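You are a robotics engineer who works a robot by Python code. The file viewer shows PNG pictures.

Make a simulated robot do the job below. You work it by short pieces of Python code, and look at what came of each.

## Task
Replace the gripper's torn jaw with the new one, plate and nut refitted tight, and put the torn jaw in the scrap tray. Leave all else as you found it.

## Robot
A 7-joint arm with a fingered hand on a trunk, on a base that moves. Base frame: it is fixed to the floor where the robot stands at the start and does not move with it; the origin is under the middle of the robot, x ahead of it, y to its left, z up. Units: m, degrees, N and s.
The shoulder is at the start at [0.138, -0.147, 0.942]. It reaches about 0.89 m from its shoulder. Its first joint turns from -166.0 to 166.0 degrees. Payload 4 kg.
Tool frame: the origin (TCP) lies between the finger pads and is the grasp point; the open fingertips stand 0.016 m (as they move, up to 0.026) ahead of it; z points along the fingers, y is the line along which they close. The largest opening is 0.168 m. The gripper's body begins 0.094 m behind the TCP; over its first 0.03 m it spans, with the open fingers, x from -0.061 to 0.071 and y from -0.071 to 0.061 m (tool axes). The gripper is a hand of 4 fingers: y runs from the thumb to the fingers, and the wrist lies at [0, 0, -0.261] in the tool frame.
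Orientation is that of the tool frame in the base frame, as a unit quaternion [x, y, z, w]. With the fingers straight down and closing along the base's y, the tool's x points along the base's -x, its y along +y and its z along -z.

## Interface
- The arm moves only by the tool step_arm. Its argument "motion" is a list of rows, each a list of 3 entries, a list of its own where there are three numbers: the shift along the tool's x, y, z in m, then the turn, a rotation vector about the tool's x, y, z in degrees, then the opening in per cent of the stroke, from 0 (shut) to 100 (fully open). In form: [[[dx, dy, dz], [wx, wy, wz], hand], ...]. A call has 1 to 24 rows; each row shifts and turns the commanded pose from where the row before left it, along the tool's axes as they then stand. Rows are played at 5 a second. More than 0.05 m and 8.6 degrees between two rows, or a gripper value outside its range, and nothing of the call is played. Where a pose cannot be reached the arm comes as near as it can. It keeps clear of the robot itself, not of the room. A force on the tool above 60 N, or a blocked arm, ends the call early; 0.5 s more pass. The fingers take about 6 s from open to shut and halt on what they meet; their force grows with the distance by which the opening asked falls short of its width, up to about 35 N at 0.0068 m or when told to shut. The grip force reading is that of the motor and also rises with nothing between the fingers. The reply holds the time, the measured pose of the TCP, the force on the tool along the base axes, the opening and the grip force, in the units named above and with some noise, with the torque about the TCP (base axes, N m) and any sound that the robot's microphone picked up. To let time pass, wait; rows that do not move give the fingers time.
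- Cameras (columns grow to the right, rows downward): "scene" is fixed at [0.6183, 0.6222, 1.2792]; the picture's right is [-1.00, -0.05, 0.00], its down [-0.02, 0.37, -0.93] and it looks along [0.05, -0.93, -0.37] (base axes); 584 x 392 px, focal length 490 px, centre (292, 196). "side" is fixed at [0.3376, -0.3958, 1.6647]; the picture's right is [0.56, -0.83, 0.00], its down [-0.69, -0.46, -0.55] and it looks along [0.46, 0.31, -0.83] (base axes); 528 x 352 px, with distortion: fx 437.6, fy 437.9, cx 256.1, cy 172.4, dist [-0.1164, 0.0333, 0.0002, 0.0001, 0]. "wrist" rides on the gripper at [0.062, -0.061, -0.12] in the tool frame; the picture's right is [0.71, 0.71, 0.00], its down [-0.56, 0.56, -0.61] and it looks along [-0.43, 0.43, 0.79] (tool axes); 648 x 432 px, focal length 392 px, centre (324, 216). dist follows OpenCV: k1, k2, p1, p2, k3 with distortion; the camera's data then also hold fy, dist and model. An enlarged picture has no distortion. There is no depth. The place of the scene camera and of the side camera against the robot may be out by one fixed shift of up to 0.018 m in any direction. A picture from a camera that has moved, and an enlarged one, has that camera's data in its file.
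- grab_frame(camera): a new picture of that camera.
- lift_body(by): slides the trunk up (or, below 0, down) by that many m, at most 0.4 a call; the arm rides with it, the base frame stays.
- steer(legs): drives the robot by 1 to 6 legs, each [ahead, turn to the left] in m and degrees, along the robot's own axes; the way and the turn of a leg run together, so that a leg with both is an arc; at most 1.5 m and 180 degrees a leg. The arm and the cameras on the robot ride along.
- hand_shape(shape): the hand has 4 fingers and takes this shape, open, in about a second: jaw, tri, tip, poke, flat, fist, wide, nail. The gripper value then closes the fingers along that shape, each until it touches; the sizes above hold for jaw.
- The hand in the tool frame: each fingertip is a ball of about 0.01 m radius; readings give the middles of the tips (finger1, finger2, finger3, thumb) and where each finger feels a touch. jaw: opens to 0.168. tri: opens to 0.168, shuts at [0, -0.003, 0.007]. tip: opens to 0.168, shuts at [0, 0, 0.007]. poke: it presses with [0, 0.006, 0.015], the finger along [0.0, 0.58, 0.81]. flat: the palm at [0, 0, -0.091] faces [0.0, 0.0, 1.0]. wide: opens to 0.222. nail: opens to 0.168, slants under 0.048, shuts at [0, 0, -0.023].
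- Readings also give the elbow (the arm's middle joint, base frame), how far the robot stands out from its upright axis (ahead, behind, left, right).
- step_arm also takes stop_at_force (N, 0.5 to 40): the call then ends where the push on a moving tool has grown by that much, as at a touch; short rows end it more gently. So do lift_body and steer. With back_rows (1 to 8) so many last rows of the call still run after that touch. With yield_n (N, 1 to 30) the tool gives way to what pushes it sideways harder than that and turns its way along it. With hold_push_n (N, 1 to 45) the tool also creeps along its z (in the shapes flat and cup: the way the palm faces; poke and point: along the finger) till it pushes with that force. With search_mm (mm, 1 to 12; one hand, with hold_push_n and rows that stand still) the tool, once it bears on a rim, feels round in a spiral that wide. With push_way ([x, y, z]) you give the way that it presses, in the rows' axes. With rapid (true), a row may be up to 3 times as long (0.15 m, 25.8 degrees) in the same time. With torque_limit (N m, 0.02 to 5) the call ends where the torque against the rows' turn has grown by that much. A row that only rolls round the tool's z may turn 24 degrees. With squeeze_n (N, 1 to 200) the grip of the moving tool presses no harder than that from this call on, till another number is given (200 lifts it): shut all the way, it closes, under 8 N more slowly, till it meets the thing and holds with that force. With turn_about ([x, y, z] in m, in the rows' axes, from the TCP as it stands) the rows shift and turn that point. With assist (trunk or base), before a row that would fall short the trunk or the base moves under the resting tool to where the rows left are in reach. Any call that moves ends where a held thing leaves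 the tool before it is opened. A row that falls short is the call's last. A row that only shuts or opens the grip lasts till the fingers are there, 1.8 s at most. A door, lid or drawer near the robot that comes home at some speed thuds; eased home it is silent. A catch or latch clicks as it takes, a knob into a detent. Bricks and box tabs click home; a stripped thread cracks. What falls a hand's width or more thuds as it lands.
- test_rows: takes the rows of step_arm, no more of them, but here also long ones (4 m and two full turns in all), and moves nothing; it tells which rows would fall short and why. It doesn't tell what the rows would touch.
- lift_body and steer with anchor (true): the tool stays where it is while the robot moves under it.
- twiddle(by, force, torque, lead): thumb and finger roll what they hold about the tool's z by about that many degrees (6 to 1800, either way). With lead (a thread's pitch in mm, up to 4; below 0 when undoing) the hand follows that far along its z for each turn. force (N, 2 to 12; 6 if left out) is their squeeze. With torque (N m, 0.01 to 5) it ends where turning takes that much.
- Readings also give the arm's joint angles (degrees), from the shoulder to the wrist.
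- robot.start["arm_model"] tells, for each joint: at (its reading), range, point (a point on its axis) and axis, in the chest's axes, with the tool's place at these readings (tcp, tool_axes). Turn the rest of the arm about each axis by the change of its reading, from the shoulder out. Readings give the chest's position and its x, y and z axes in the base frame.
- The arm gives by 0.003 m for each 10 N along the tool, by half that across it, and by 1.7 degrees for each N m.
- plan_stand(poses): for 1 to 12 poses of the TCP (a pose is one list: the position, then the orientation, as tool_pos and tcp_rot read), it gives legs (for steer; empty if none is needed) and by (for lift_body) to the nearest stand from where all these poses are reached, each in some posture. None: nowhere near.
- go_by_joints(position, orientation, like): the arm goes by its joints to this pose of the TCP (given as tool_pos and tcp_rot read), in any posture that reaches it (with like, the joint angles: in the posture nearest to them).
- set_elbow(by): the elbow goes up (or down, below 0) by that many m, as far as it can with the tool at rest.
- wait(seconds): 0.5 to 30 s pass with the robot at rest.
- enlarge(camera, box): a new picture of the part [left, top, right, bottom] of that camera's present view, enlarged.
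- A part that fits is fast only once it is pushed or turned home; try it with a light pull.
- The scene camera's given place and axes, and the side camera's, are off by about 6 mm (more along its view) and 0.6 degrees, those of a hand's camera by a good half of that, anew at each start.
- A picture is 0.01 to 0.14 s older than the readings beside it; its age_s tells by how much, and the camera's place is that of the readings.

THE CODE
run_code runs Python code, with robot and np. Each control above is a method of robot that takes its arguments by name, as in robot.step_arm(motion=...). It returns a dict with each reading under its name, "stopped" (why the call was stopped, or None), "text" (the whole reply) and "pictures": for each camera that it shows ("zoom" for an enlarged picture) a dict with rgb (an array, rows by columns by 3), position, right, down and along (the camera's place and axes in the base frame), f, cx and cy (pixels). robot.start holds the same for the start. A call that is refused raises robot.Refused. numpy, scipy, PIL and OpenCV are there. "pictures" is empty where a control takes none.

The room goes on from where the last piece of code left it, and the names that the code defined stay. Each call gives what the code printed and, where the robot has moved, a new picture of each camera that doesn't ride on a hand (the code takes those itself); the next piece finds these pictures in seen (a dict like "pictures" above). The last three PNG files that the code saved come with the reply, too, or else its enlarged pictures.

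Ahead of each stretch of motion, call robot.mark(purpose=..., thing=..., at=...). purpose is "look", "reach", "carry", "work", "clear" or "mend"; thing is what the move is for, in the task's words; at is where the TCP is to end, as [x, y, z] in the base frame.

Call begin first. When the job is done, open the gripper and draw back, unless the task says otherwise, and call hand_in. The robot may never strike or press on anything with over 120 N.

Request:
begin()

```text
The code runs in /workdir/runs/start0.
t: 0.0
tool_pos: [0.3775, -0.1458, 1.1472]
tcp_rot: [0.0, 1.0, -0.001, 0.0]
force: [0.2, -0.6, 0.3]
moment: [-0.01, -0.02, -0.01]
width: 0.1678
grasp_force: 0.1
shape: jaw
fingertips: [[0.0929, 0.0002, 0.0077], [0.0006, 0.0931, 0.0067], [-0.0941, 0.0005, 0.0065], [0.0001, -0.0929, 0.0076]]
joint angles: [62.1, -62.3, -12.7, 84.6, -0.3, 108.1, -89.5]
elbow: [0.116, -0.151, 1.2842]
trunk travel left (down, up): [-0.506, 0.084]
robot x, y, heading: [-0.0026, -0.0006, -0.2]
stands out: [0.481, 0.255, 0.267, 0.267]
chest position: [0.0008, 0.0003, 1.0218]
chest axes: [[1.0, 0.0, 0.0], [0.0, 1.0, 0.0], [0.0, 0.0, 1.0]]
at 0 s; pictures: scene, side
```

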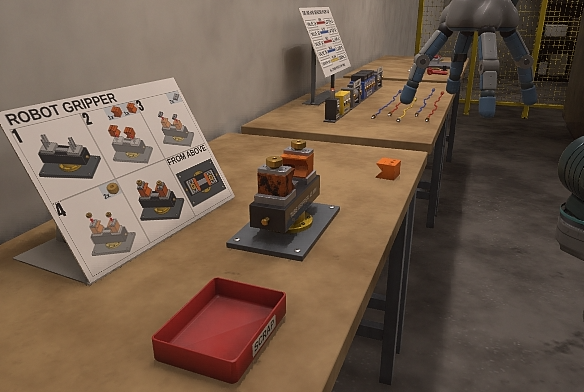

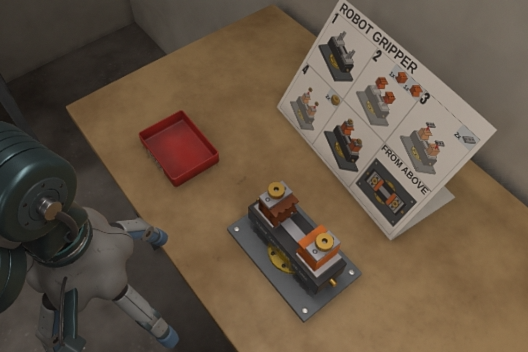

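```python
from PIL import Image
import cv2
def save(p,name):
    Image.fromarray(p['rgb']).save(name)
def zoom(cam,box,name):
    r=robot.enlarge(camera=cam,box=box)
    p=r['pictures']['zoom']; save(p,name); return p
print(robot.start.keys())
print(robot.start['arm_model'])
z1=zoom('scene',[215,125,355,265],'z1.png')
z2=zoom('side',[220,170,370,325],'z2.png')
z3=zoom('scene',[0,70,240,290],'z3.png')
print({k:(v if k!='rgb' else v.shape) for k,v in z1.items()})
```

```text
dict_keys(['stopped', 'text', 't', 'tool_pos', 'tcp_rot', 'force', 'moment', 'width', 'grasp_force', 'shape', 'fingertips', 'joint angles', 'elbow', 'trunk travel left (down, up)', 'robot x, y, heading', 'stands out', 'chest position', 'chest axes', 'pictures', 'arm_model'])
{'at': [62.07, -62.27, -12.73, 84.6, -0.31, 108.12, -89.5], 'range': [[-164.0, 164.0], [-135.0, 135.0], [-84.0, 118.0], [2.0, 147.0], [-84.0, 84.0], [-115.0, 115.0], [-172.0, 172.0]], 'point': [[0.06, 0.0, -0.1597], [0.1378, -0.1466, -0.0797], [0.1378, -0.1466, 0.0001], [0.1151, -0.1467, 0.2638], [0.3049, -0.146, 0.3638], [0.3761, -0.1454, 0.3871], [0.3761, -0.1455, 0.3171]], 'axis': [[0.0, 0.0, -1.0], [0.0, 0.0, -1.0], [-0.0035, 1.0, 0.0], [-0.0035, 1.0, 0.0], [0.3111, 0.0011, -0.9504], [-0.0087, 1.0, -0.0017], [0.0002, -0.0017, -1.0]], 'slides': [False, False, False, False, False, False, False], 'tcp': [0.3761, -0.1458, 0.1263], 'tool_axes': [[-1.0, 0.0, -0.0002], [0.0, 1.0, -0.0017], [0.0002, -0.0017, -1.0]]}
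{'position': array([0.6183, 0.6222, 1.2792]), 'right': array([-0.9986, -0.0526,  0.    ]), 'down': array([-0.0195,  0.3697, -0.9289]), 'along': array([ 0.0489, -0.9277, -0.3702]), 'f': 1370.7, 'cx': 311.6, 'cy': 198.8, 'age_s': 0.074, 'rgb': (392, 584, 3)}
at 0 s; pictures: z1.png, z2.png, z3.png
```

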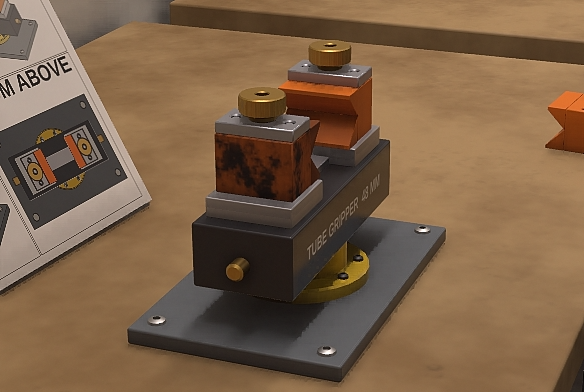

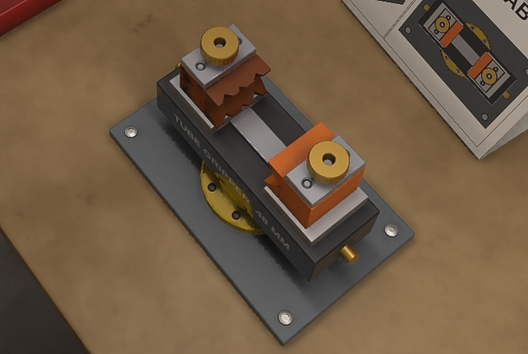

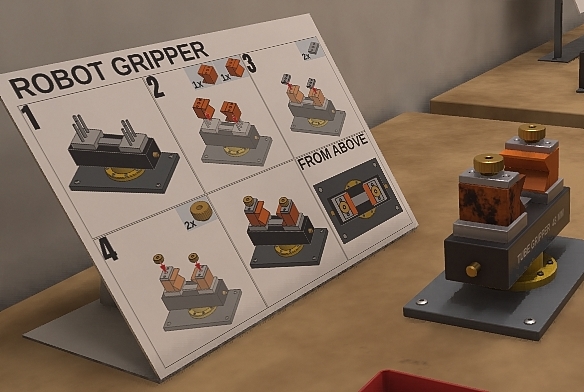

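```python
z1=zoom('scene',[25,125,115,190],'z1.png')
z2=zoom('scene',[90,85,210,170],'z2.png')
z3=zoom('scene',[360,145,420,190],'z3.png')
```

```text
at 0 s; pictures: z1.png, z2.png, z3.png
```

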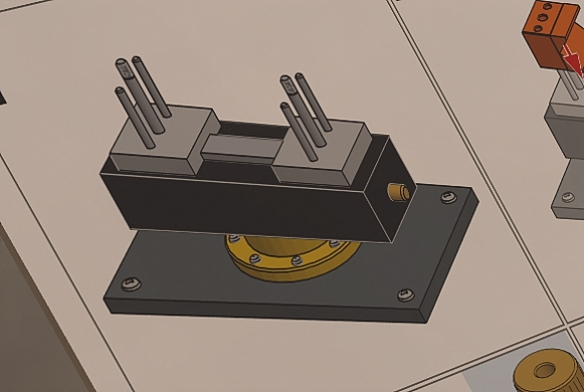

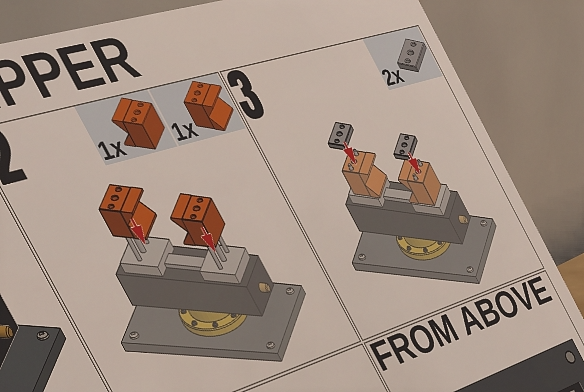

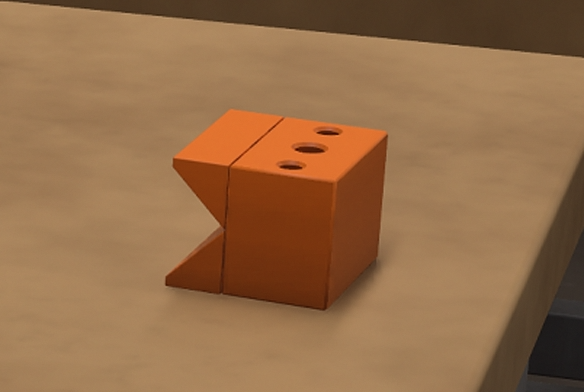

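```python
z4=zoom('side',[285,10,455,130],'z4.png')
z5=zoom('side',[245,172,325,232],'z5.png')
z6=zoom('scene',[245,135,330,205],'z6.png')
```

```text
at 0 s; pictures: z4.png, z5.png, z6.png
```

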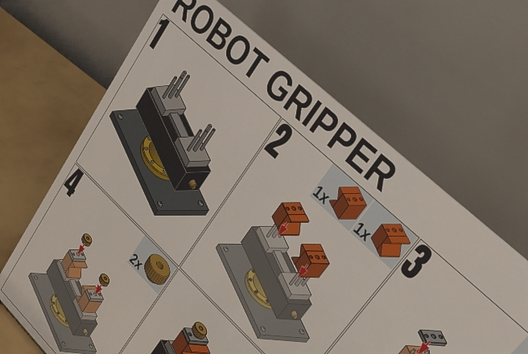

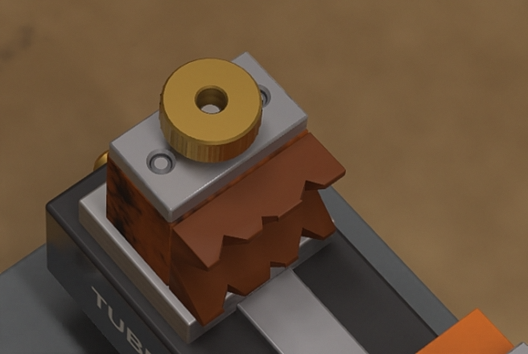

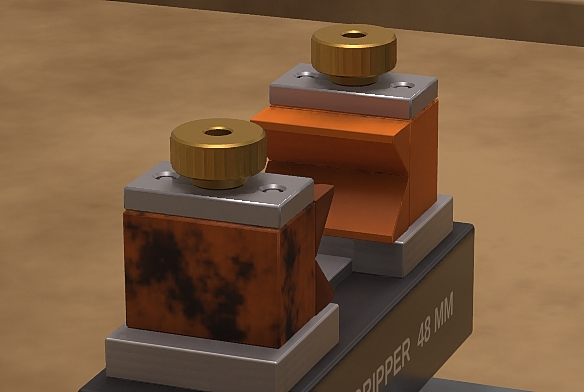

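```python
from scipy.spatial.transform import Rotation as Rot
np.set_printoptions(precision=4,suppress=True)
def ray(p,u,v):
    d=np.array(p['along'])+np.array(p['right'])*(u-p['cx'])/p['f']+np.array(p['down'])*(v-p['cy'])/p.get('fy',p['f'])
    return np.array(p['position']),d/np.linalg.norm(d)
def tri(*obs):
    A=np.zeros((3,3));b=np.zeros(3);rs=[]
    for p,u,v in obs:
        o,d=ray(p,u,v);M=np.eye(3)-np.outer(d,d);A+=M;b+=M@o;rs.append((o,M))
    x=np.linalg.solve(A,b)
    return x,[round(float(np.linalg.norm(M@(x-o))),4) for o,M in rs]
def onz(p,u,v,z):
    o,d=ray(p,u,v);return o+d*(z-o[2])/d[2]
def proj(p,X):
    d=np.array(X)-np.array(p['position'])
    z=d@np.array(p['along'])
    return np.array([p['cx']+p['f']*(d@np.array(p['right']))/z,p['cy']+p.get('fy',p['f'])*(d@np.array(p['down']))/z])
sc=zoom('scene',[215,125,355,265],'a.png'); sd=zoom('side',[220,170,370,325],'b.png')
print('nut',tri((z6,218,131),(z5,211,100)))
print('nut',tri((sc,262,92),(sd,219,43)))
print('nut2',tri((sc,330,45),(sd,329,160)))
print('screw near +y -x',tri((sc,327,351),(sd,131,132)))
print('screw -y -x',tri((sc,423,229),(sd,286,318)))
print('plate corners')
print(tri((z6,280,207),(z5,111,143)))
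print(tri((z6,314,179),(z5,171,211)))
print(tri((z6,124,187),(z5,246,53)))
print(tri((z6,162,161),(z5,307,115)))
print('base corners',tri((sc,341,367),(sd,109,130)),tri((sc,446,227),(sd,283,341)))
t1=zoom('scene',[140,265,300,392],'t1.png'); t2=zoom('side',[125,100,235,195],'t2.png')
nj=zoom('scene',[345,138,435,198],'t3.png')
```

```text
nut (array([ 0.6893, -0.2049,  1.018 ]), [0.0045, 0.0045])
nut (array([ 0.6889, -0.205 ,  1.0187]), [0.005, 0.005])
nut2 (array([ 0.6504, -0.3234,  1.0176]), [0.0051, 0.0051])
screw near +y -x (array([ 0.6452, -0.1455,  0.868 ]), [0.0041, 0.0041])
screw -y -x (array([ 0.5797, -0.3453,  0.8685]), [0.0046, 0.0046])
plate corners
(array([ 0.6687, -0.1832,  1.0008]), [0.0041, 0.0041])
(array([ 0.6594, -0.2108,  1.0009]), [0.0043, 0.0043])
(array([ 0.719 , -0.1996,  1.0005]), [0.0046, 0.0046])
(array([ 0.71  , -0.2267,  1.0007]), [0.0043, 0.0043])
base corners (array([ 0.6359, -0.1276,  0.8668]), [0.0039, 0.0039]) (array([ 0.5623, -0.3524,  0.8678]), [0.0041, 0.0041])
at 0 s; pictures: t1.png, t2.png, t3.png
```

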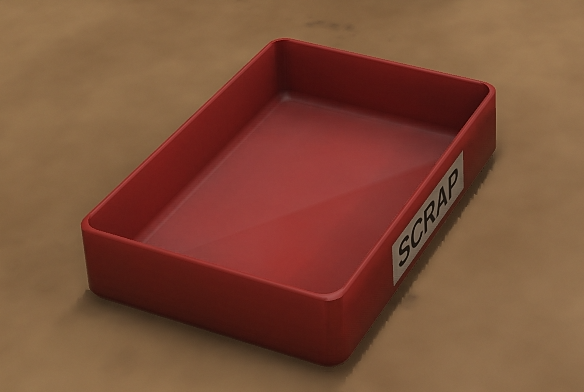

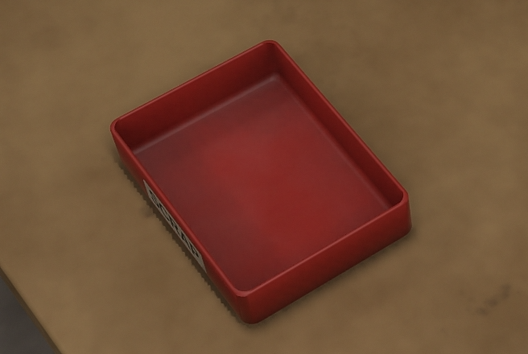

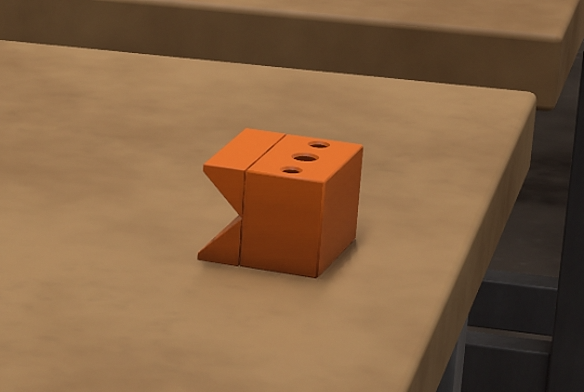

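```python
print('tray')
for a,b in [((333,298),(112,125)),((494,88),(243,294)),((281,40),(408,196)),((83,222),(271,41))]:
    print(tri((t1,*a),(t2,*b)))
print(tri((t1,494,150),(t2,250,322)))
print('base bottom',onz(sc,341,381,0.857),onz(sc,341,367,0.867))
ZT=0.857
for zt in (0.853,0.857,0.861):
  print([onz(z3,*uv,zt) for uv in [(165,285),(222,294),(326,309),(377,260)]])
for h in (0.04,0.045,0.05):
  print(h,[onz(z3,*uv,ZT+h) for uv in [(174,158),(229,167),(334,181),(387,131),(283,116),(231,109),(310,148),(291,165),(328,131)]])
print(robot.start['text'])
```

```text
tray
(array([0.7072, 0.1714, 0.8904]), [0.0031, 0.0031])
(array([0.6566, 0.0255, 0.8898]), [0.0027, 0.0027])
(array([ 0.7641, -0.0113,  0.8899]), [0.002, 0.002])
(array([0.8144, 0.1338, 0.8912]), [0.0033, 0.0033])
(array([0.6568, 0.0272, 0.857 ]), [0.0025, 0.0025])
base bottom [ 0.6396 -0.1301  0.857 ] [ 0.6397 -0.1299  0.867 ]
[array([ 0.4652, -0.5852,  0.853 ]), array([ 0.4491, -0.5781,  0.853 ]), array([ 0.4202, -0.5666,  0.853 ]), array([ 0.3987, -0.6113,  0.853 ])]
[array([ 0.4666, -0.5739,  0.857 ]), array([ 0.4507, -0.5668,  0.857 ]), array([ 0.4221, -0.5554,  0.857 ]), array([ 0.4007, -0.5997,  0.857 ])]
[array([ 0.468 , -0.5626,  0.861 ]), array([ 0.4523, -0.5556,  0.861 ]), array([ 0.4239, -0.5443,  0.861 ]), array([ 0.4028, -0.5882,  0.861 ])]
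0.04 [array([ 0.4667, -0.5717,  0.897 ]), array([ 0.4518, -0.564 ,  0.897 ]), array([ 0.4233, -0.5525,  0.897 ]), array([ 0.4008, -0.6012,  0.897 ]), array([ 0.4297, -0.6146,  0.897 ]), array([ 0.4444, -0.6209,  0.897 ]), array([ 0.4259, -0.5834,  0.897 ]), array([ 0.4336, -0.5668,  0.897 ]), array([ 0.4183, -0.6003,  0.897 ])]
0.045 [array([ 0.4687, -0.5561,  0.902 ]), array([ 0.4539, -0.5485,  0.902 ]), array([ 0.4258, -0.5372,  0.902 ]), array([ 0.4037, -0.5852,  0.902 ]), array([ 0.4322, -0.5985,  0.902 ]), array([ 0.4467, -0.6047,  0.902 ]), array([ 0.4284, -0.5676,  0.902 ]), array([ 0.436 , -0.5513,  0.902 ]), array([ 0.4209, -0.5843,  0.902 ])]
0.05 [array([ 0.4707, -0.5404,  0.907 ]), array([ 0.4561, -0.533 ,  0.907 ]), array([ 0.4284, -0.5218,  0.907 ]), array([ 0.4065, -0.5692,  0.907 ]), array([ 0.4346, -0.5823,  0.907 ]), array([ 0.449 , -0.5884,  0.907 ]), array([ 0.4309, -0.5518,  0.907 ]), array([ 0.4384, -0.5357,  0.907 ]), array([ 0.4235, -0.5683,  0.907 ])]
t: 0.0
tool_pos: [0.3775, -0.1458, 1.1472]
tcp_rot: [0.0, 1.0, -0.001, 0.0]
force: [0.2, -0.6, 0.3]
moment: [-0.01, -0.02, -0.01]
width: 0.1678
grasp_force: 0.1
shape: jaw
fingertips: [[0.0929, 0.0002, 0.0077], [0.0006, 0.0931, 0.0067], [-0.0941, 0.0005, 0.0065], [0.0001, -0.0929, 0.0076]]
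joint angles: [62.1, -62.3, -12.7, 84.6, -0.3, 108.1, -89.5]
elbow: [0.116, -0.151, 1.2842]
trunk travel left (down, up): [-0.506, 0.084]
robot x, y, heading: [-0.0026, -0.0006, -0.2]
stands out: [0.481, 0.255, 0.267, 0.267]
chest position: [0.0008, 0.0003, 1.0218]
chest axes: [[1.0, 0.0, 0.0], [0.0, 1.0, 0.0], [0.0, 0.0, 1.0]]
at 0 s; pictures: none, as the robot has not moved
```

```python
S=robot.start['pictures']['scene']
print([onz(S,*uv,ZT) for uv in [(428,152),(325,390),(380,262),(222,134)]])
print('sign',[onz(S,*uv,ZT) for uv in [(88,285),(235,197)]])
sdf=zoom('side',[0,0,528,352],'sdf.png')
def Rpsi(psi): return Rot.from_euler('z',psi,degrees=True)*Rot.from_quat([0,1,0,0])
def pose(p,psi): return list(map(float,p))+list(map(float,Rpsi(psi).as_quat()))
P=[pose([0.689,-0.205,1.09],-108),pose([0.689,-0.205,0.98],-108),pose([0.735,0.08,0.89],-108),pose([0.735,0.08,1.0],-108),pose([0.426,-0.583,0.89],-24),pose([0.426,-0.583,1.0],-24),pose([0.689,-0.205,1.09],-18)]
print(robot.plan_stand(poses=P))
a=zoom('scene',[330,0,584,392],'a.png')
b=zoom('scene',[390,0,560,125],'b.png')
```

```text
[array([ 0.2843, -0.8144,  0.857 ]), array([0.6033, 0.1735, 0.857 ]), array([ 0.5047, -0.1339,  0.857 ]), array([ 0.9429, -0.9944,  0.857 ])]
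sign [array([ 0.9798, -0.0345,  0.857 ]), array([ 0.8057, -0.4226,  0.857 ])]
{'stopped': None, 'text': 'legs: [[0.3, 0.0]]\nby: 0.0', 'legs': [[0.3, 0.0]], 'by': 0.0, 'pictures': {}}
at 0 s; pictures: scene, side, sdf.png, a.png, b.png
```

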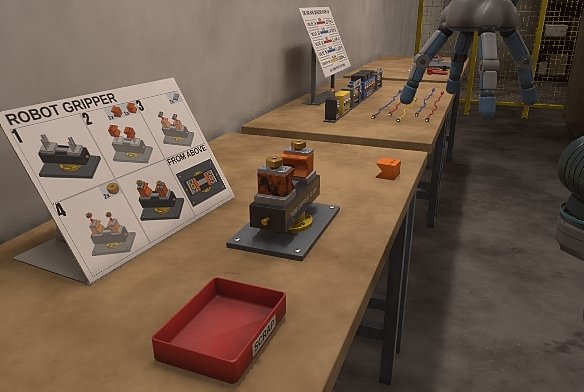

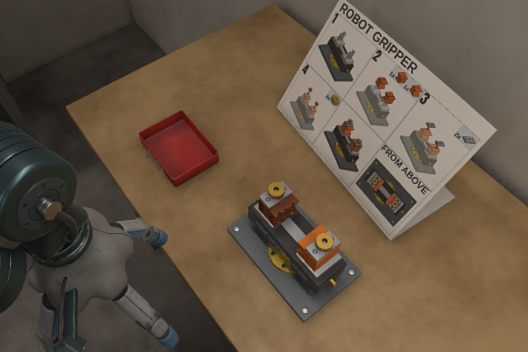

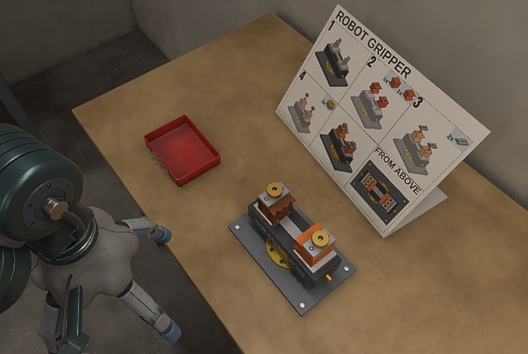

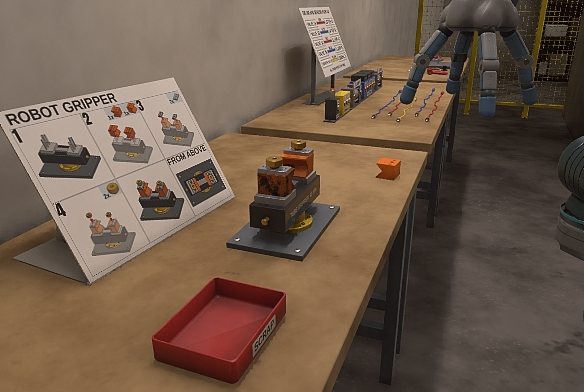

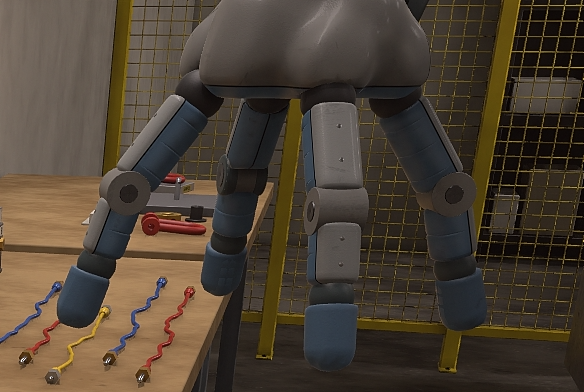

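```python
from scipy.optimize import least_squares, minimize
M=robot.start['arm_model']
q0=np.array(M['at']);PT=np.array(M['point']);AX=np.array(M['axis']);RG=np.array(M['range'])
def fk(q):
    R=np.eye(3);t=np.zeros(3)
    for i in range(7):
        Ri=Rot.from_rotvec(AX[i]/np.linalg.norm(AX[i])*np.radians(q[i]-q0[i])).as_matrix()
        ti=PT[i]-Ri@PT[i]
        t=R@ti+t;R=R@Ri
    return R@np.array(M['tcp'])+t,R@np.array(M['tool_axes']).T
def ik(p,psi,chest,hd=0,qs=q0):
    Rh=Rot.from_euler('z',-hd,degrees=True)
    pc=Rh.apply(np.array(p)-chest);Rc=(Rh*Rpsi(psi)).as_matrix()
    def f(q):
        x,R=fk(q)
        return np.r_[(x-pc)*100,Rot.from_matrix(R@Rc.T).as_rotvec()*30,(q-qs)*0.0005]
    s=least_squares(f,qs,bounds=(RG[:,0],RG[:,1]))
    return s.x.round(0),round(np.linalg.norm(s.fun[:3])*10,1)
T=[([0.689,-0.205,1.10],-108),([0.689,-0.205,0.98],-108),([0.735,0.06,0.89],-108),([0.735,0.04,1.0],-108),([0.426,-0.583,0.88],-24),([0.426,-0.583,1.0],-24)]
for bx in (0.15,0.2,0.24):
  for dz in (0,0.06):
    print(bx,dz)
    for p,psi in T: print('  ',p,*ik(p,psi,np.array([bx,0,1.0218+dz])))
for pp in P: print(robot.plan_stand(poses=[pp])['text'].replace('\n',' '))
```

```text
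0.15 0
   [0.689, -0.205, 1.1] [ 46. -32.  14.  64.   0. 102.   5.] 0.0
   [0.689, -0.205, 0.98] [ 53. -42.  14.  88.   0.  78.   7.] 0.0
   [0.735, 0.06, 0.89] [ 36. -58.  26.  89.   0.  64.  40.] 0.0
   [0.735, 0.04, 1.0] [ 31. -49.  18.  80.   0.  83.  36.] 0.0
   [0.426, -0.583, 0.88] [  93.  -32.   39.   71.    0.   70. -128.] 0.0
   [0.426, -0.583, 1.0] [  88.  -24.   36.   52.   -0.   92. -129.] 0.0
0.15 0.06
   [0.689, -0.205, 1.1] [ 47. -42.  16.  74.  43.  90. -30.] 0.0
   [0.689, -0.205, 0.98] [ 56. -46.  18.  96.   0.  67.   8.] 0.0
   [0.735, 0.06, 0.89] [ 39. -62.  33.  91.   0.  56.  41.] 0.0
   [0.735, 0.04, 1.0] [ 35. -54.  21.  87.   0.  72.  37.] 0.0
   [0.426, -0.583, 0.88] [  95.  -34.   44.   74.    0.   62. -127.] 0.0
   [0.426, -0.583, 1.0] [  91.  -29.   36.   64.    0.   80. -128.] 0.0
0.2 0
   [0.689, -0.205, 1.1] [ 50. -37.   4.  77.   0.  99.   5.] 0.0
   [0.689, -0.205, 0.98] [ 56. -45.   5. 100.   0.  75.   7.] 0.0
   [0.735, 0.06, 0.89] [ 41. -66.  19. 100.   0.  61.  44.] 0.0
   [0.735, 0.04, 1.0] [ 34. -56.   9.  92.   0.  80.  40.] 0.0
   [0.426, -0.583, 0.88] [  99.  -33.   36.   76.    0.   68. -131.] 0.0
   [0.426, -0.583, 1.0] [  94.  -25.   32.   58.  -15.   90. -120.] 0.0
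0.2 0.06
   [0.689, -0.205, 1.1] [ 53. -41.   3.  90.   0.  87.   6.] 0.0
   [0.689, -0.205, 0.98] [ 59. -48.   9. 108.   0.  64.   8.] 0.0
   [0.735, 0.06, 0.89] [ 45. -71.  27. 101.   0.  52.  44.] 0.0
   [0.735, 0.04, 1.0] [ 38. -61.  13.  98.   0.  69.  41.] 0.0
   [0.426, -0.583, 0.88] [ 100.  -35.   41.   80.    0.   59. -131.] 0.0
   [0.426, -0.583, 1.0] [  97.  -31.   32.   70.    0.   78. -132.] 0.0
0.24 0
   [0.689, -0.205, 1.1] [ 53. -39.  -4.  86.   0.  98.   4.] 0.0
   [0.689, -0.205, 0.98] [ 58. -45.  -3. 109.   0.  74.   6.] 0.0
   [0.735, 0.06, 0.89] [ 44. -73.  14. 107.   0.  59.  47.] 0.0
   [0.735, 0.04, 1.0] [ 36. -61.   1. 100.   0.  78.  43.] 0.0
   [0.426, -0.583, 0.88] [ 103.  -34.   33.   80.    0.   67. -135.] 0.0
   [0.426, -0.583, 1.0] [  98.  -28.   29.   63.   -0.   88. -136.] 0.0
0.24 0.06
   [0.689, -0.205, 1.1] [ 55. -42.  -5.  99.   0.  86.   5.] 0.0
   [0.689, -0.205, 0.98] [ 60. -49.   1. 117.   0.  62.   7.] 0.0
   [0.735, 0.06, 0.89] [ 49. -79.  23. 108.   0.  49.  48.] 0.0
   [0.735, 0.04, 1.0] [ 41. -66.   6. 106.   0.  67.  44.] 0.0
   [0.426, -0.583, 0.88] [ 104.  -36.   39.   83.    0.   58. -134.] 0.0
   [0.426, -0.583, 1.0] [ 101.  -31.   30.   73.    0.   77. -135.] 0.0
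legs: [[0.3, 0.0]] by: 0.0
legs: [[0.15, 0.0]] by: 0.0
legs: [[0.0, 45.0], [0.2121, 0.0], [0.0, -45.0]] by: 0.0
legs: [[0.0, 33.7], [0.2704, 0.0], [0.0, -33.7]] by: 0.0
legs: [[0.0, -90.0], [0.075, 0.0], [0.0, 90.0]] by: 0.0
legs: [[0.0, -26.6], [0.1677, 0.0], [0.0, 26.6]] by: 0.0
legs: [[0.3, 0.0]] by: 0.0
at 0 s; pictures: scene, side
```

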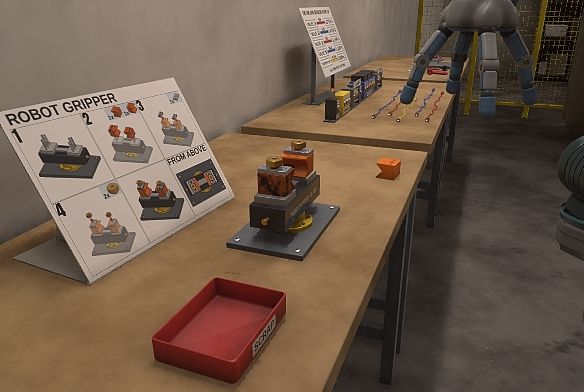

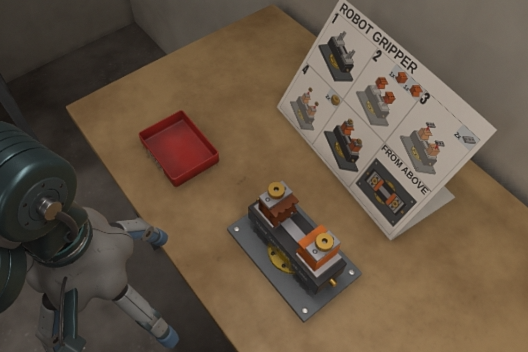

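```python
LOG=[]
def grab(name,cam='wrist'):
    r=robot.grab_frame(camera=cam);p=r['pictures'][cam];save(p,name);return p
r=robot.grab_frame(camera='wrist');print(r.keys(),r['text'])
w0=r['pictures']['wrist'];save(w0,'w0.png')
print({k:(v if k!='rgb' else v.shape) for k,v in w0.items()})
st=robot.start
Rt=Rot.from_quat(st['tcp_rot'])
for f in st['fingertips']:
    X=np.array(st['tool_pos'])+Rt.apply(f)
    print(X,proj(b,X),proj(sdf,X),proj(w0,X))
hs0=b
hd0=zoom('side',[90,210,240,352],'hd0.png')
for f in st['fingertips']:
    X=np.array(st['tool_pos'])+Rt.apply(f)
    print(proj(hd0,X))
```

```text
dict_keys(['stopped', 'text', 'taken', 'pictures']) taken
{'position': array([ 0.3149, -0.2069,  1.27  ]), 'right': array([-0.7079,  0.7063,  0.0003]), 'down': array([0.5581, 0.5592, 0.6131]), 'along': array([ 0.4329,  0.4341, -0.79  ]), 'f': 391.5, 'cx': 324.0, 'cy': 216.0, 'age_s': 0.04, 'rgb': (432, 648, 3)}
[ 0.2846 -0.1456  1.1395] [485.226  311.6716] [ 55.9245 350.5667] [541.2572   5.6124]
[ 0.3769 -0.0527  1.1403] [355.8656 347.6672] [ 61.9558 249.3184] [453.6323 298.4256]
[ 0.4716 -0.1453  1.1407] [ 97.5053 305.6071] [159.8163 231.0222] [189.7284 300.8191]
[ 0.3774 -0.2387  1.1398] [241.4525 277.6692] [166.8787 328.3867] [98.9283  4.4478]
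[-16.73   358.7014]
[ -1.4616 102.3892]
[246.2747  56.0719]
[264.1531 302.5523]
at 0 s; pictures: w0.png, hd0.png
```

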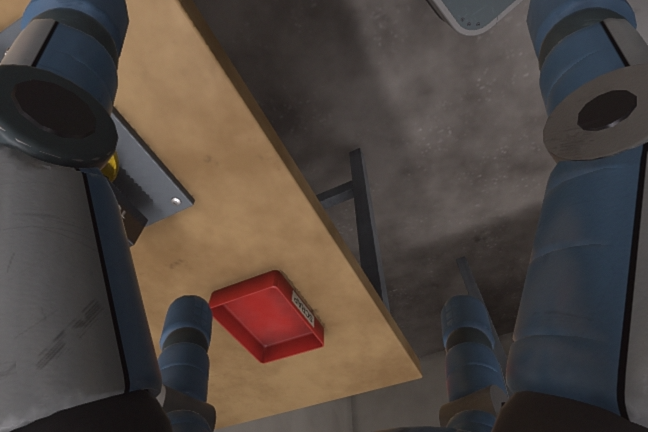

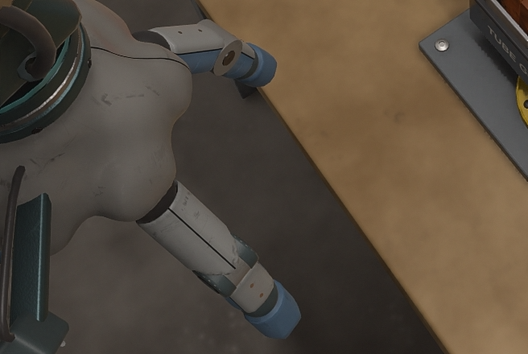

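```python
def show(r,full=False):
    global last
    last=r
    if full: print(r['text']);return
    print('t',r['t'],'stop',r['stopped'],'pos',r['tool_pos'],'eul',(Rot.from_quat(r['tcp_rot'])*Rot.from_quat([0,1,0,0]).inv()).as_euler('zyx',degrees=True).round(2),'F',r['force'],'M',r['moment'],'w',r['width'],'g',r['grasp_force'])
    ex=[l for l in r['text'].split('\n') if l.split(':')[0] not in ('t','tool_pos','tcp_rot','force','moment','width','grasp_force','shape','elbow','stands out','chest axes','chest position','robot x, y, heading','trunk travel left (down, up)')]
    print('   '+'\n   '.join(ex))
robot.mark(purpose='reach',thing='nut of the torn jaw',at=[0.577,-0.146,1.207])
show(robot.lift_body(by=0.06))
show(robot.steer(legs=[[0.2,0]]),True)
wA=grab('wA.png');rA=last
hsA=zoom('scene',[230,0,450,110],'hsA.png')
show(robot.hand_shape(shape='tip'),True)
wB=grab('wB.png');rB=last
```

```text
t 1.3 stop None pos [0.3764, -0.1462, 1.2078] eul [ 0.    0.   -0.11] F [-0.8, -0.1, 0.4] M [0.0, 0.05, -0.01] w 0.1678 g 0.1
   fingertips: [[0.0929, 0.0002, 0.0077], [0.0006, 0.0931, 0.0067], [-0.0941, 0.0005, 0.0065], [0.0001, -0.0929, 0.0076]]
   joint angles: [62.0, -62.1, -12.8, 84.8, -0.3, 108.0, -89.5]
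t: 3.1
tool_pos: [0.5809, -0.1468, 1.2067]
tcp_rot: [0.0, 1.0, -0.001, 0.0]
force: [0.2, 0.4, -0.5]
moment: [0.0, -0.04, 0.02]
width: 0.1678
grasp_force: 0.1
shape: jaw
fingertips: [[0.0929, 0.0002, 0.0077], [0.0006, 0.0931, 0.0067], [-0.0941, 0.0005, 0.0065], [0.0001, -0.0929, 0.0076]]
joint angles: [61.9, -62.1, -12.8, 84.7, -0.3, 108.1, -89.6]
elbow: [0.3203, -0.1457, 1.345]
trunk travel left (down, up): [-0.566, 0.024]
robot x, y, heading: [0.2035, 0.0011, 0.1]
stands out: [0.482, 0.255, 0.267, 0.267]
chest position: [0.2041, -0.0005, 1.0822]
chest axes: [[1.0, 0.0, -0.0005], [0.0, 1.0, 0.0], [0.0005, 0.0, 1.0]]
t: 4.0
tool_pos: [0.5797, -0.1465, 1.2083]
tcp_rot: [0.0, 1.0, -0.001, 0.0]
force: [0.2, 0.1, 0.7]
moment: [0.01, -0.01, -0.01]
width: 0.1678
grasp_force: 0.0
shape: tip
fingertips: [[0.1192, -0.0006, -0.0091], [0.0006, 0.0931, 0.0067], [-0.1196, -0.0005, -0.0094], [0.0001, -0.0929, 0.0076]]
joint angles: [61.9, -62.1, -12.8, 84.7, -0.3, 108.1, -89.6]
elbow: [0.3203, -0.1457, 1.345]
trunk travel left (down, up): [-0.566, 0.024]
robot x, y, heading: [0.2032, 0.0011, 0.1]
stands out: [0.509, 0.255, 0.267, 0.267]
chest position: [0.2042, 0.0, 1.0818]
chest axes: [[1.0, 0.0, 0.0], [0.0, 1.0, 0.0], [0.0, 0.0, 1.0]]
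at 4 s; pictures: scene, side, wA.png, hsA.png, wB.png
```

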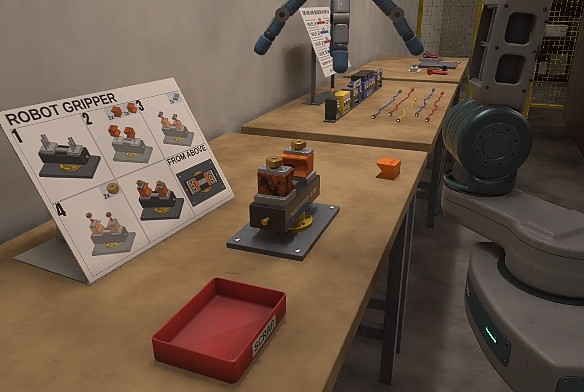

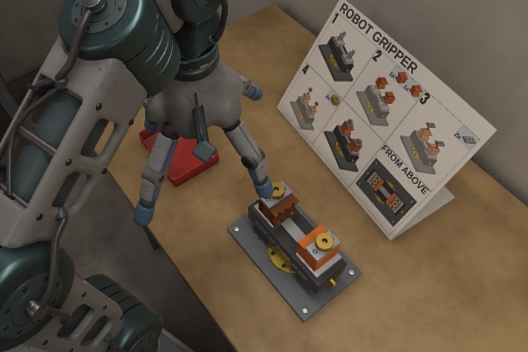

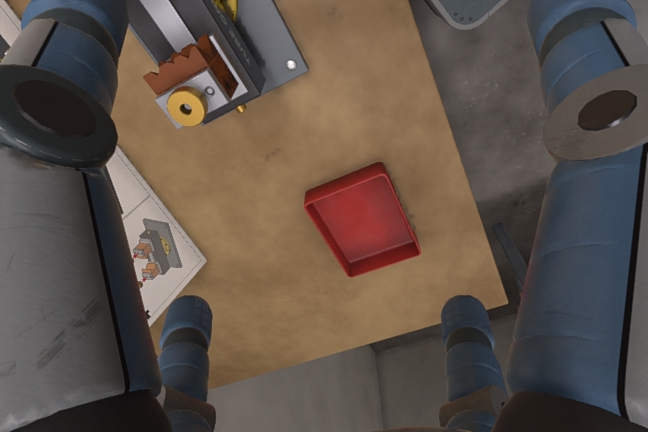

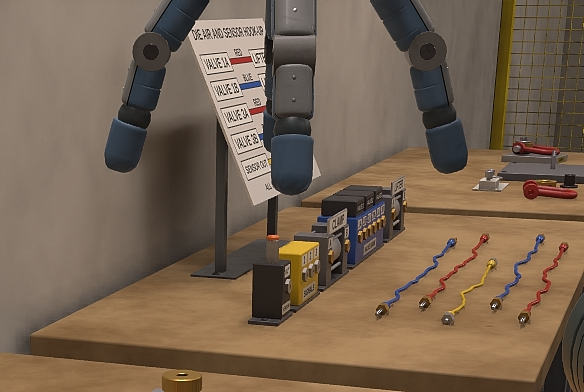

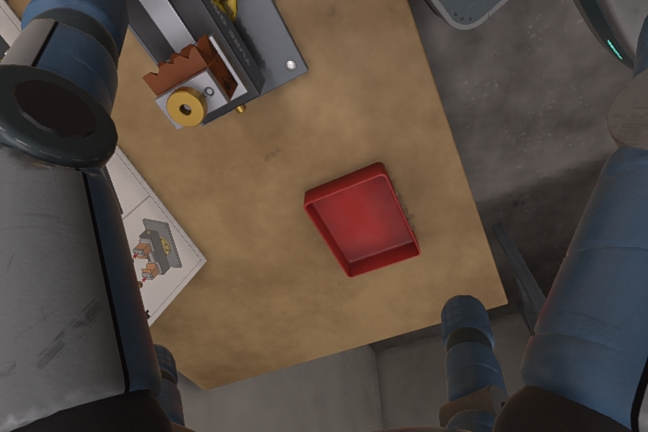

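```python
wB1=zoom('wrist',[130,20,320,140],'wB1.png')
print({k:(v if k!='rgb' else v.shape) for k,v in wB1.items()})
print({k:(v if k!='rgb' else v.shape) for k,v in wB.items()})
for z in (1.005,1.01,1.018,1.025): print(onz(wB,186.5,108,z))
print('screw',tri((w0,176,201),(wB,290.5,65)))
print('tray',tri((w0,276,270),(wB,382,163)),tri((w0,324,345),(wB,419,254)))
Rt=Rot.from_quat(rA['tcp_rot'])
for f in rA['fingertips']:
    X=np.array(rA['tool_pos'])+Rt.apply(f)
    print(X,proj(hsA,X))
hdB=zoom('side',[120,75,300,230],'hdB.png')
for f in rB['fingertips']:
    X=np.array(rB['tool_pos'])+Rt.apply(f)
    print(X,proj(hdB,X))
```

```text
{'position': array([ 0.5183, -0.2068,  1.3289]), 'right': array([-0.708 ,  0.7062, -0.0007]), 'down': array([0.5573, 0.5593, 0.6137]), 'along': array([ 0.4338,  0.4341, -0.7896]), 'f': 1335.4, 'cx': 661.6, 'cy': 679.8, 'age_s': 0.026, 'rgb': (432, 648, 3)}
{'position': array([ 0.5183, -0.2068,  1.3289]), 'right': array([-0.708 ,  0.7062, -0.0007]), 'down': array([0.5573, 0.5593, 0.6137]), 'along': array([ 0.4338,  0.4341, -0.7896]), 'f': 391.5, 'cx': 324.0, 'cy': 216.0, 'age_s': 0.026, 'rgb': (432, 648, 3)}
[ 0.6969 -0.1961  1.005 ]
[ 0.6942 -0.1962  1.01  ]
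[ 0.6898 -0.1965  1.018 ]
[ 0.6859 -0.1967  1.025 ]
screw (array([ 0.6406, -0.1374,  0.8798]), [0.0003, 0.0003])
tray (array([0.6505, 0.0332, 0.8736]), [0.0013, 0.0013]) (array([0.7049, 0.1835, 0.8979]), [0.0007, 0.0007])
[ 0.488  -0.1466  1.199 ] [465.5159 154.749 ]
[ 0.5803 -0.0537  1.1998] [310.516  172.0813]
[ 0.675  -0.1463  1.2002] [136.3467 150.7712]
[ 0.5808 -0.2397  1.1993] [294.6275 137.5467]
[ 0.4605 -0.1471  1.2174] [100.977  313.4146]
[ 0.5791 -0.0534  1.2014] [124.8439 107.9487]
[ 0.6993 -0.147   1.2177] [361.5567  32.1674]
[ 0.5796 -0.2394  1.2009] [378.7847 251.7051]
at 4 s; pictures: wB1.png, hdB.png
```

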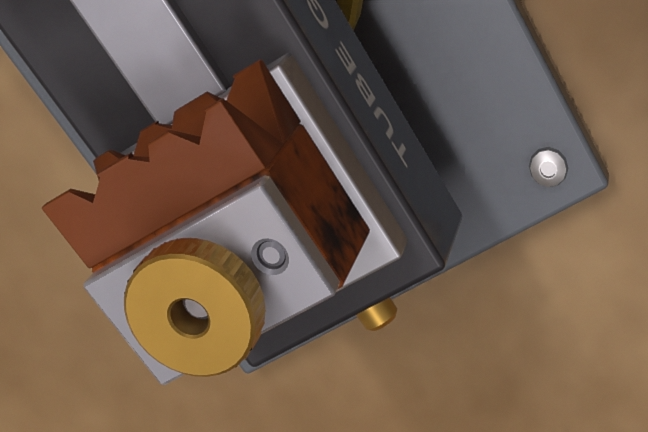

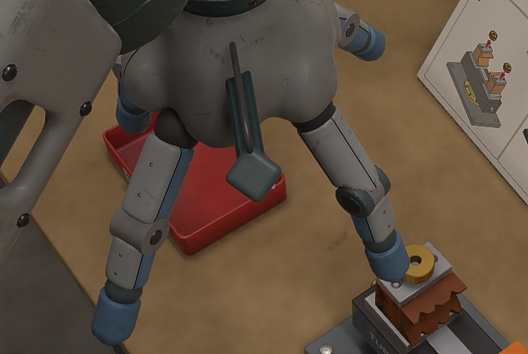

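```python
cmd={'p':np.array([0.5803,-0.1465,1.208]),'R':Rpsi(0),'h':100.0}
def pct(w): return float(np.clip(w/0.168*100,0,100))
def rows_to(wps,R=None,h=None,step=0.035,rstep=7.5,ease=True,rspan=(0,1),hspan=(0,1),smooth=0.0,n=None):
    P=np.array([cmd['p']]+[np.array(w,float) for w in wps])
    if smooth>0 and len(P)>2:
        Q=[P[0]]
        for i in range(1,len(P)-1):
            a=P[i-1]-P[i];b=P[i+1]-P[i]
            la=min(smooth,np.linalg.norm(a)*0.5);lb=min(smooth,np.linalg.norm(b)*0.5)
            A=P[i]+a/np.linalg.norm(a)*la;B=P[i]+b/np.linalg.norm(b)*lb
            for t in np.linspace(0,1,9): Q.append((1-t)**2*A+2*t*(1-t)*P[i]+t*t*B)
        Q.append(P[-1]);P=np.array(Q)
    s=np.r_[0,np.cumsum(np.linalg.norm(np.diff(P,axis=0),axis=1)+1e-12)]
    R0=cmd['R'];R1=R0 if R is None else R
    rv=(R0.inv()*R1).as_rotvec();ang=np.degrees(np.linalg.norm(rv))
    k=1.3 if ease else 1
    if n is None: n=max(1,int(np.ceil(k*max(s[-1]/step,ang/rstep/(rspan[1]-rspan[0]))-1e-6)))
    h0=cmd['h'];h1=h0 if h is None else h
    rows=[];pp=P[0];Rp=R0
    for i in range(1,n+1):
        t=i/n
        if ease: t=0.4*t+0.6*(3*t*t-2*t**3)
        p=np.array([np.interp(t*s[-1],s,P[:,j]) for j in range(3)])
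        tr=np.clip((t-rspan[0])/(rspan[1]-rspan[0]),0,1);th=np.clip((t-hspan[0])/(hspan[1]-hspan[0]),0,1)
        Rn=R0*Rot.from_rotvec(rv*tr)
        rows.append([[float(x) for x in Rp.inv().apply(p-pp)],[float(x) for x in (Rp.inv()*Rn).as_rotvec(degrees=True)],float(h0+(h1-h0)*th)])
        pp=p;Rp=Rn
    return rows,P[-1],R1,h1
def move(wps,R=None,h=None,opts={},**kw):
    rows,p,R1,h1=rows_to(wps,R,h,**kw)
    for i in range(0,len(rows),24):
        r=robot.step_arm(motion=rows[i:i+24],**opts)
        if r['stopped']: break
    if r['stopped']:
        cmd.update(p=np.array(r['tool_pos']),R=Rot.from_quat(r['tcp_rot']) if R is not None else R1,h=h1)
    else: cmd.update(p=p,R=R1,h=h1)
    show(r);print('   cmd',cmd['p']);return r
rows,*_=rows_to([[0.683,-0.196,1.12],[0.683,-0.196,1.065]],Rpsi(-18),pct(0.052),smooth=0.04,hspan=(0,0.01))
print(robot.test_rows(motion=rows)['text'])
robot.mark(purpose='reach',thing='nut of the torn jaw',at=[0.683,-0.196,1.02])
move([[0.683,-0.196,1.12],[0.683,-0.196,1.065]],Rpsi(-18),pct(0.052),smooth=0.04,hspan=(0,0.01),n=18)
wC=grab('wC.png');rC=last
print({k:(v if k!='rgb' else v.shape) for k,v in wC.items()})
```

```text
every row is in reach
fingertips at the last pose, as now bent (base frame): [[0.569, -0.159, 1.074], [0.711, -0.107, 1.058], [0.796, -0.232, 1.074], [0.654, -0.284, 1.058]]
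t 8.1 stop None pos [0.6819, -0.1935, 1.0658] eul [-18.06   0.26  -0.19] F [-0.7, -0.6, 0.6] M [0.03, 0.01, -0.02] w 0.0514 g 0.0
   fingertips: [[0.1239, -0.0002, -0.0126], [0.0, 0.0354, 0.0074], [-0.1252, 0.0002, -0.0132], [-0.0001, -0.0359, 0.0068]]
   joint angles: [62.7, -55.2, 4.8, 95.2, 1.0, 80.3, -80.3]
   joints allow a turn about the tool's z of: [270.0, -90.0]
   cmd [ 0.683 -0.196  1.065]
{'position': array([ 0.6056, -0.2352,  1.1859]), 'right': array([-0.4532,  0.8915,  0.0002]), 'down': array([0.7062, 0.3589, 0.6102]), 'along': array([ 0.544 ,  0.2767, -0.7922]), 'f': 391.5, 'cx': 324.0, 'cy': 216.0, 'age_s': 0.025, 'rgb': (432, 648, 3)}
at 8 s; pictures: scene, side, wC.png
```

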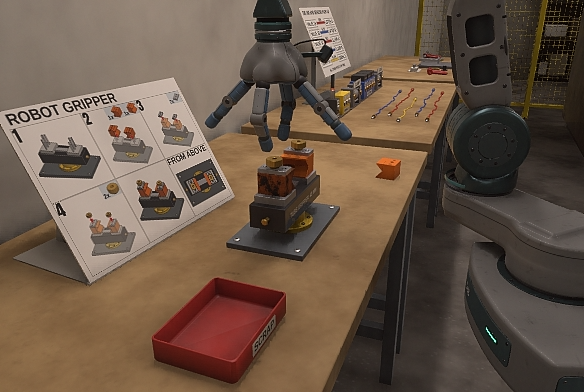

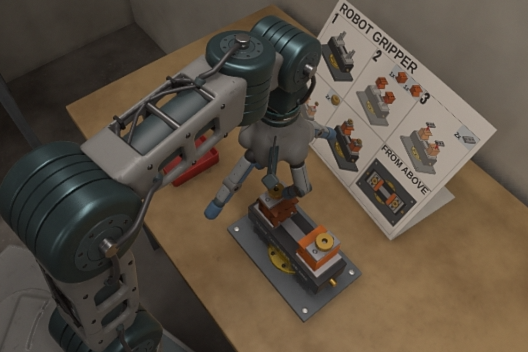

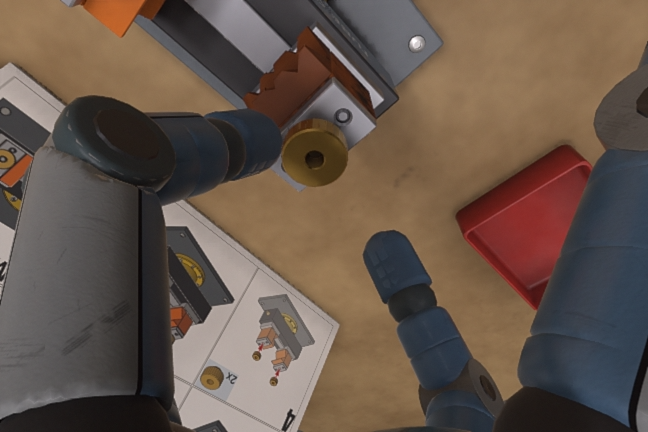

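```python
def draw(p,pts,name,rad=None):
    im=p['rgb'].copy()
    for X in pts:
        u=proj(p,X);c=(int(round(u[0]*16)),int(round(u[1]*16)))
        cv2.circle(im,c,24,(0,255,0),-1,cv2.LINE_AA,4)
        if rad:
            z=(np.array(X)-p['position'])@p['along'];cv2.circle(im,c,int(16*rad*p['f']/z),(0,255,0),1,cv2.LINE_AA,4)
    Image.fromarray(im).save(name)
def tips(r,p=None):
    return [np.array(r['tool_pos'] if p is None else p)+Rot.from_quat(r['tcp_rot']).apply(f) for f in r['fingertips']]
for r_,w_ in [(robot.start,w0),(rA,wA),(rB,wB),(rC,wC)]:
    Ri=Rot.from_quat(r_['tcp_rot']).inv()
    x,Rk=fk(np.array(r_['joint angles']))
    print(Ri.apply(w_['position']-r_['tool_pos']),Ri.apply(w_['right']),Ri.apply(w_['along']),'fk',np.array(r_['chest axes']).T@x+r_['chest position'],r_['tool_pos'])
wC1=zoom('wrist',[210,90,480,270],'wC1.png');draw(wC1,tips(rC),'wC1.png',0.0095)
sC=zoom('scene',[195,95,365,209],'sC.png');draw(sC,tips(rC),'sC.png',0.0095)
wC2=zoom('wrist',[215,20,470,195],'wC2.png')
print([proj(wC1,X) for X in tips(rC)],[proj(sC,X) for X in tips(rC)])
```

```text
[ 0.0626 -0.0613 -0.1227] [ 0.7079  0.7063 -0.0017] [-0.4329  0.4357  0.7891] fk [ 0.377  -0.1455  1.148 ] [0.3775, -0.1458, 1.1472]
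[ 0.0626 -0.0609 -0.122 ] [ 0.7079  0.7063 -0.0001] [-0.4336  0.4347  0.7893] fk [ 0.5804 -0.1461  1.2081] [0.5809, -0.1468, 1.2067]
[ 0.0614 -0.0605 -0.1205] [ 0.708   0.7062 -0.0007] [-0.4338  0.4357  0.7887] fk [ 0.5804 -0.1456  1.2079] [0.5797, -0.1465, 1.2083]
[ 0.06   -0.0638 -0.1196] [ 0.7072  0.7071 -0.0011] [-0.4341  0.4353  0.7888] fk [ 0.6818 -0.1946  1.065 ] [0.6819, -0.1935, 1.0658]
[array([1276.6292, -432.0763]), array([426.6462, 361.9952]), array([-145.9584,  662.5508]), array([117.6925, 107.8262])] [array([534.7621, 134.5968]), array([264.1501, 170.2463]), array([69.0277, 91.7204]), array([318.2456, 133.5614])]
at 8 s; pictures: wC1.png, sC.png, wC2.png
```

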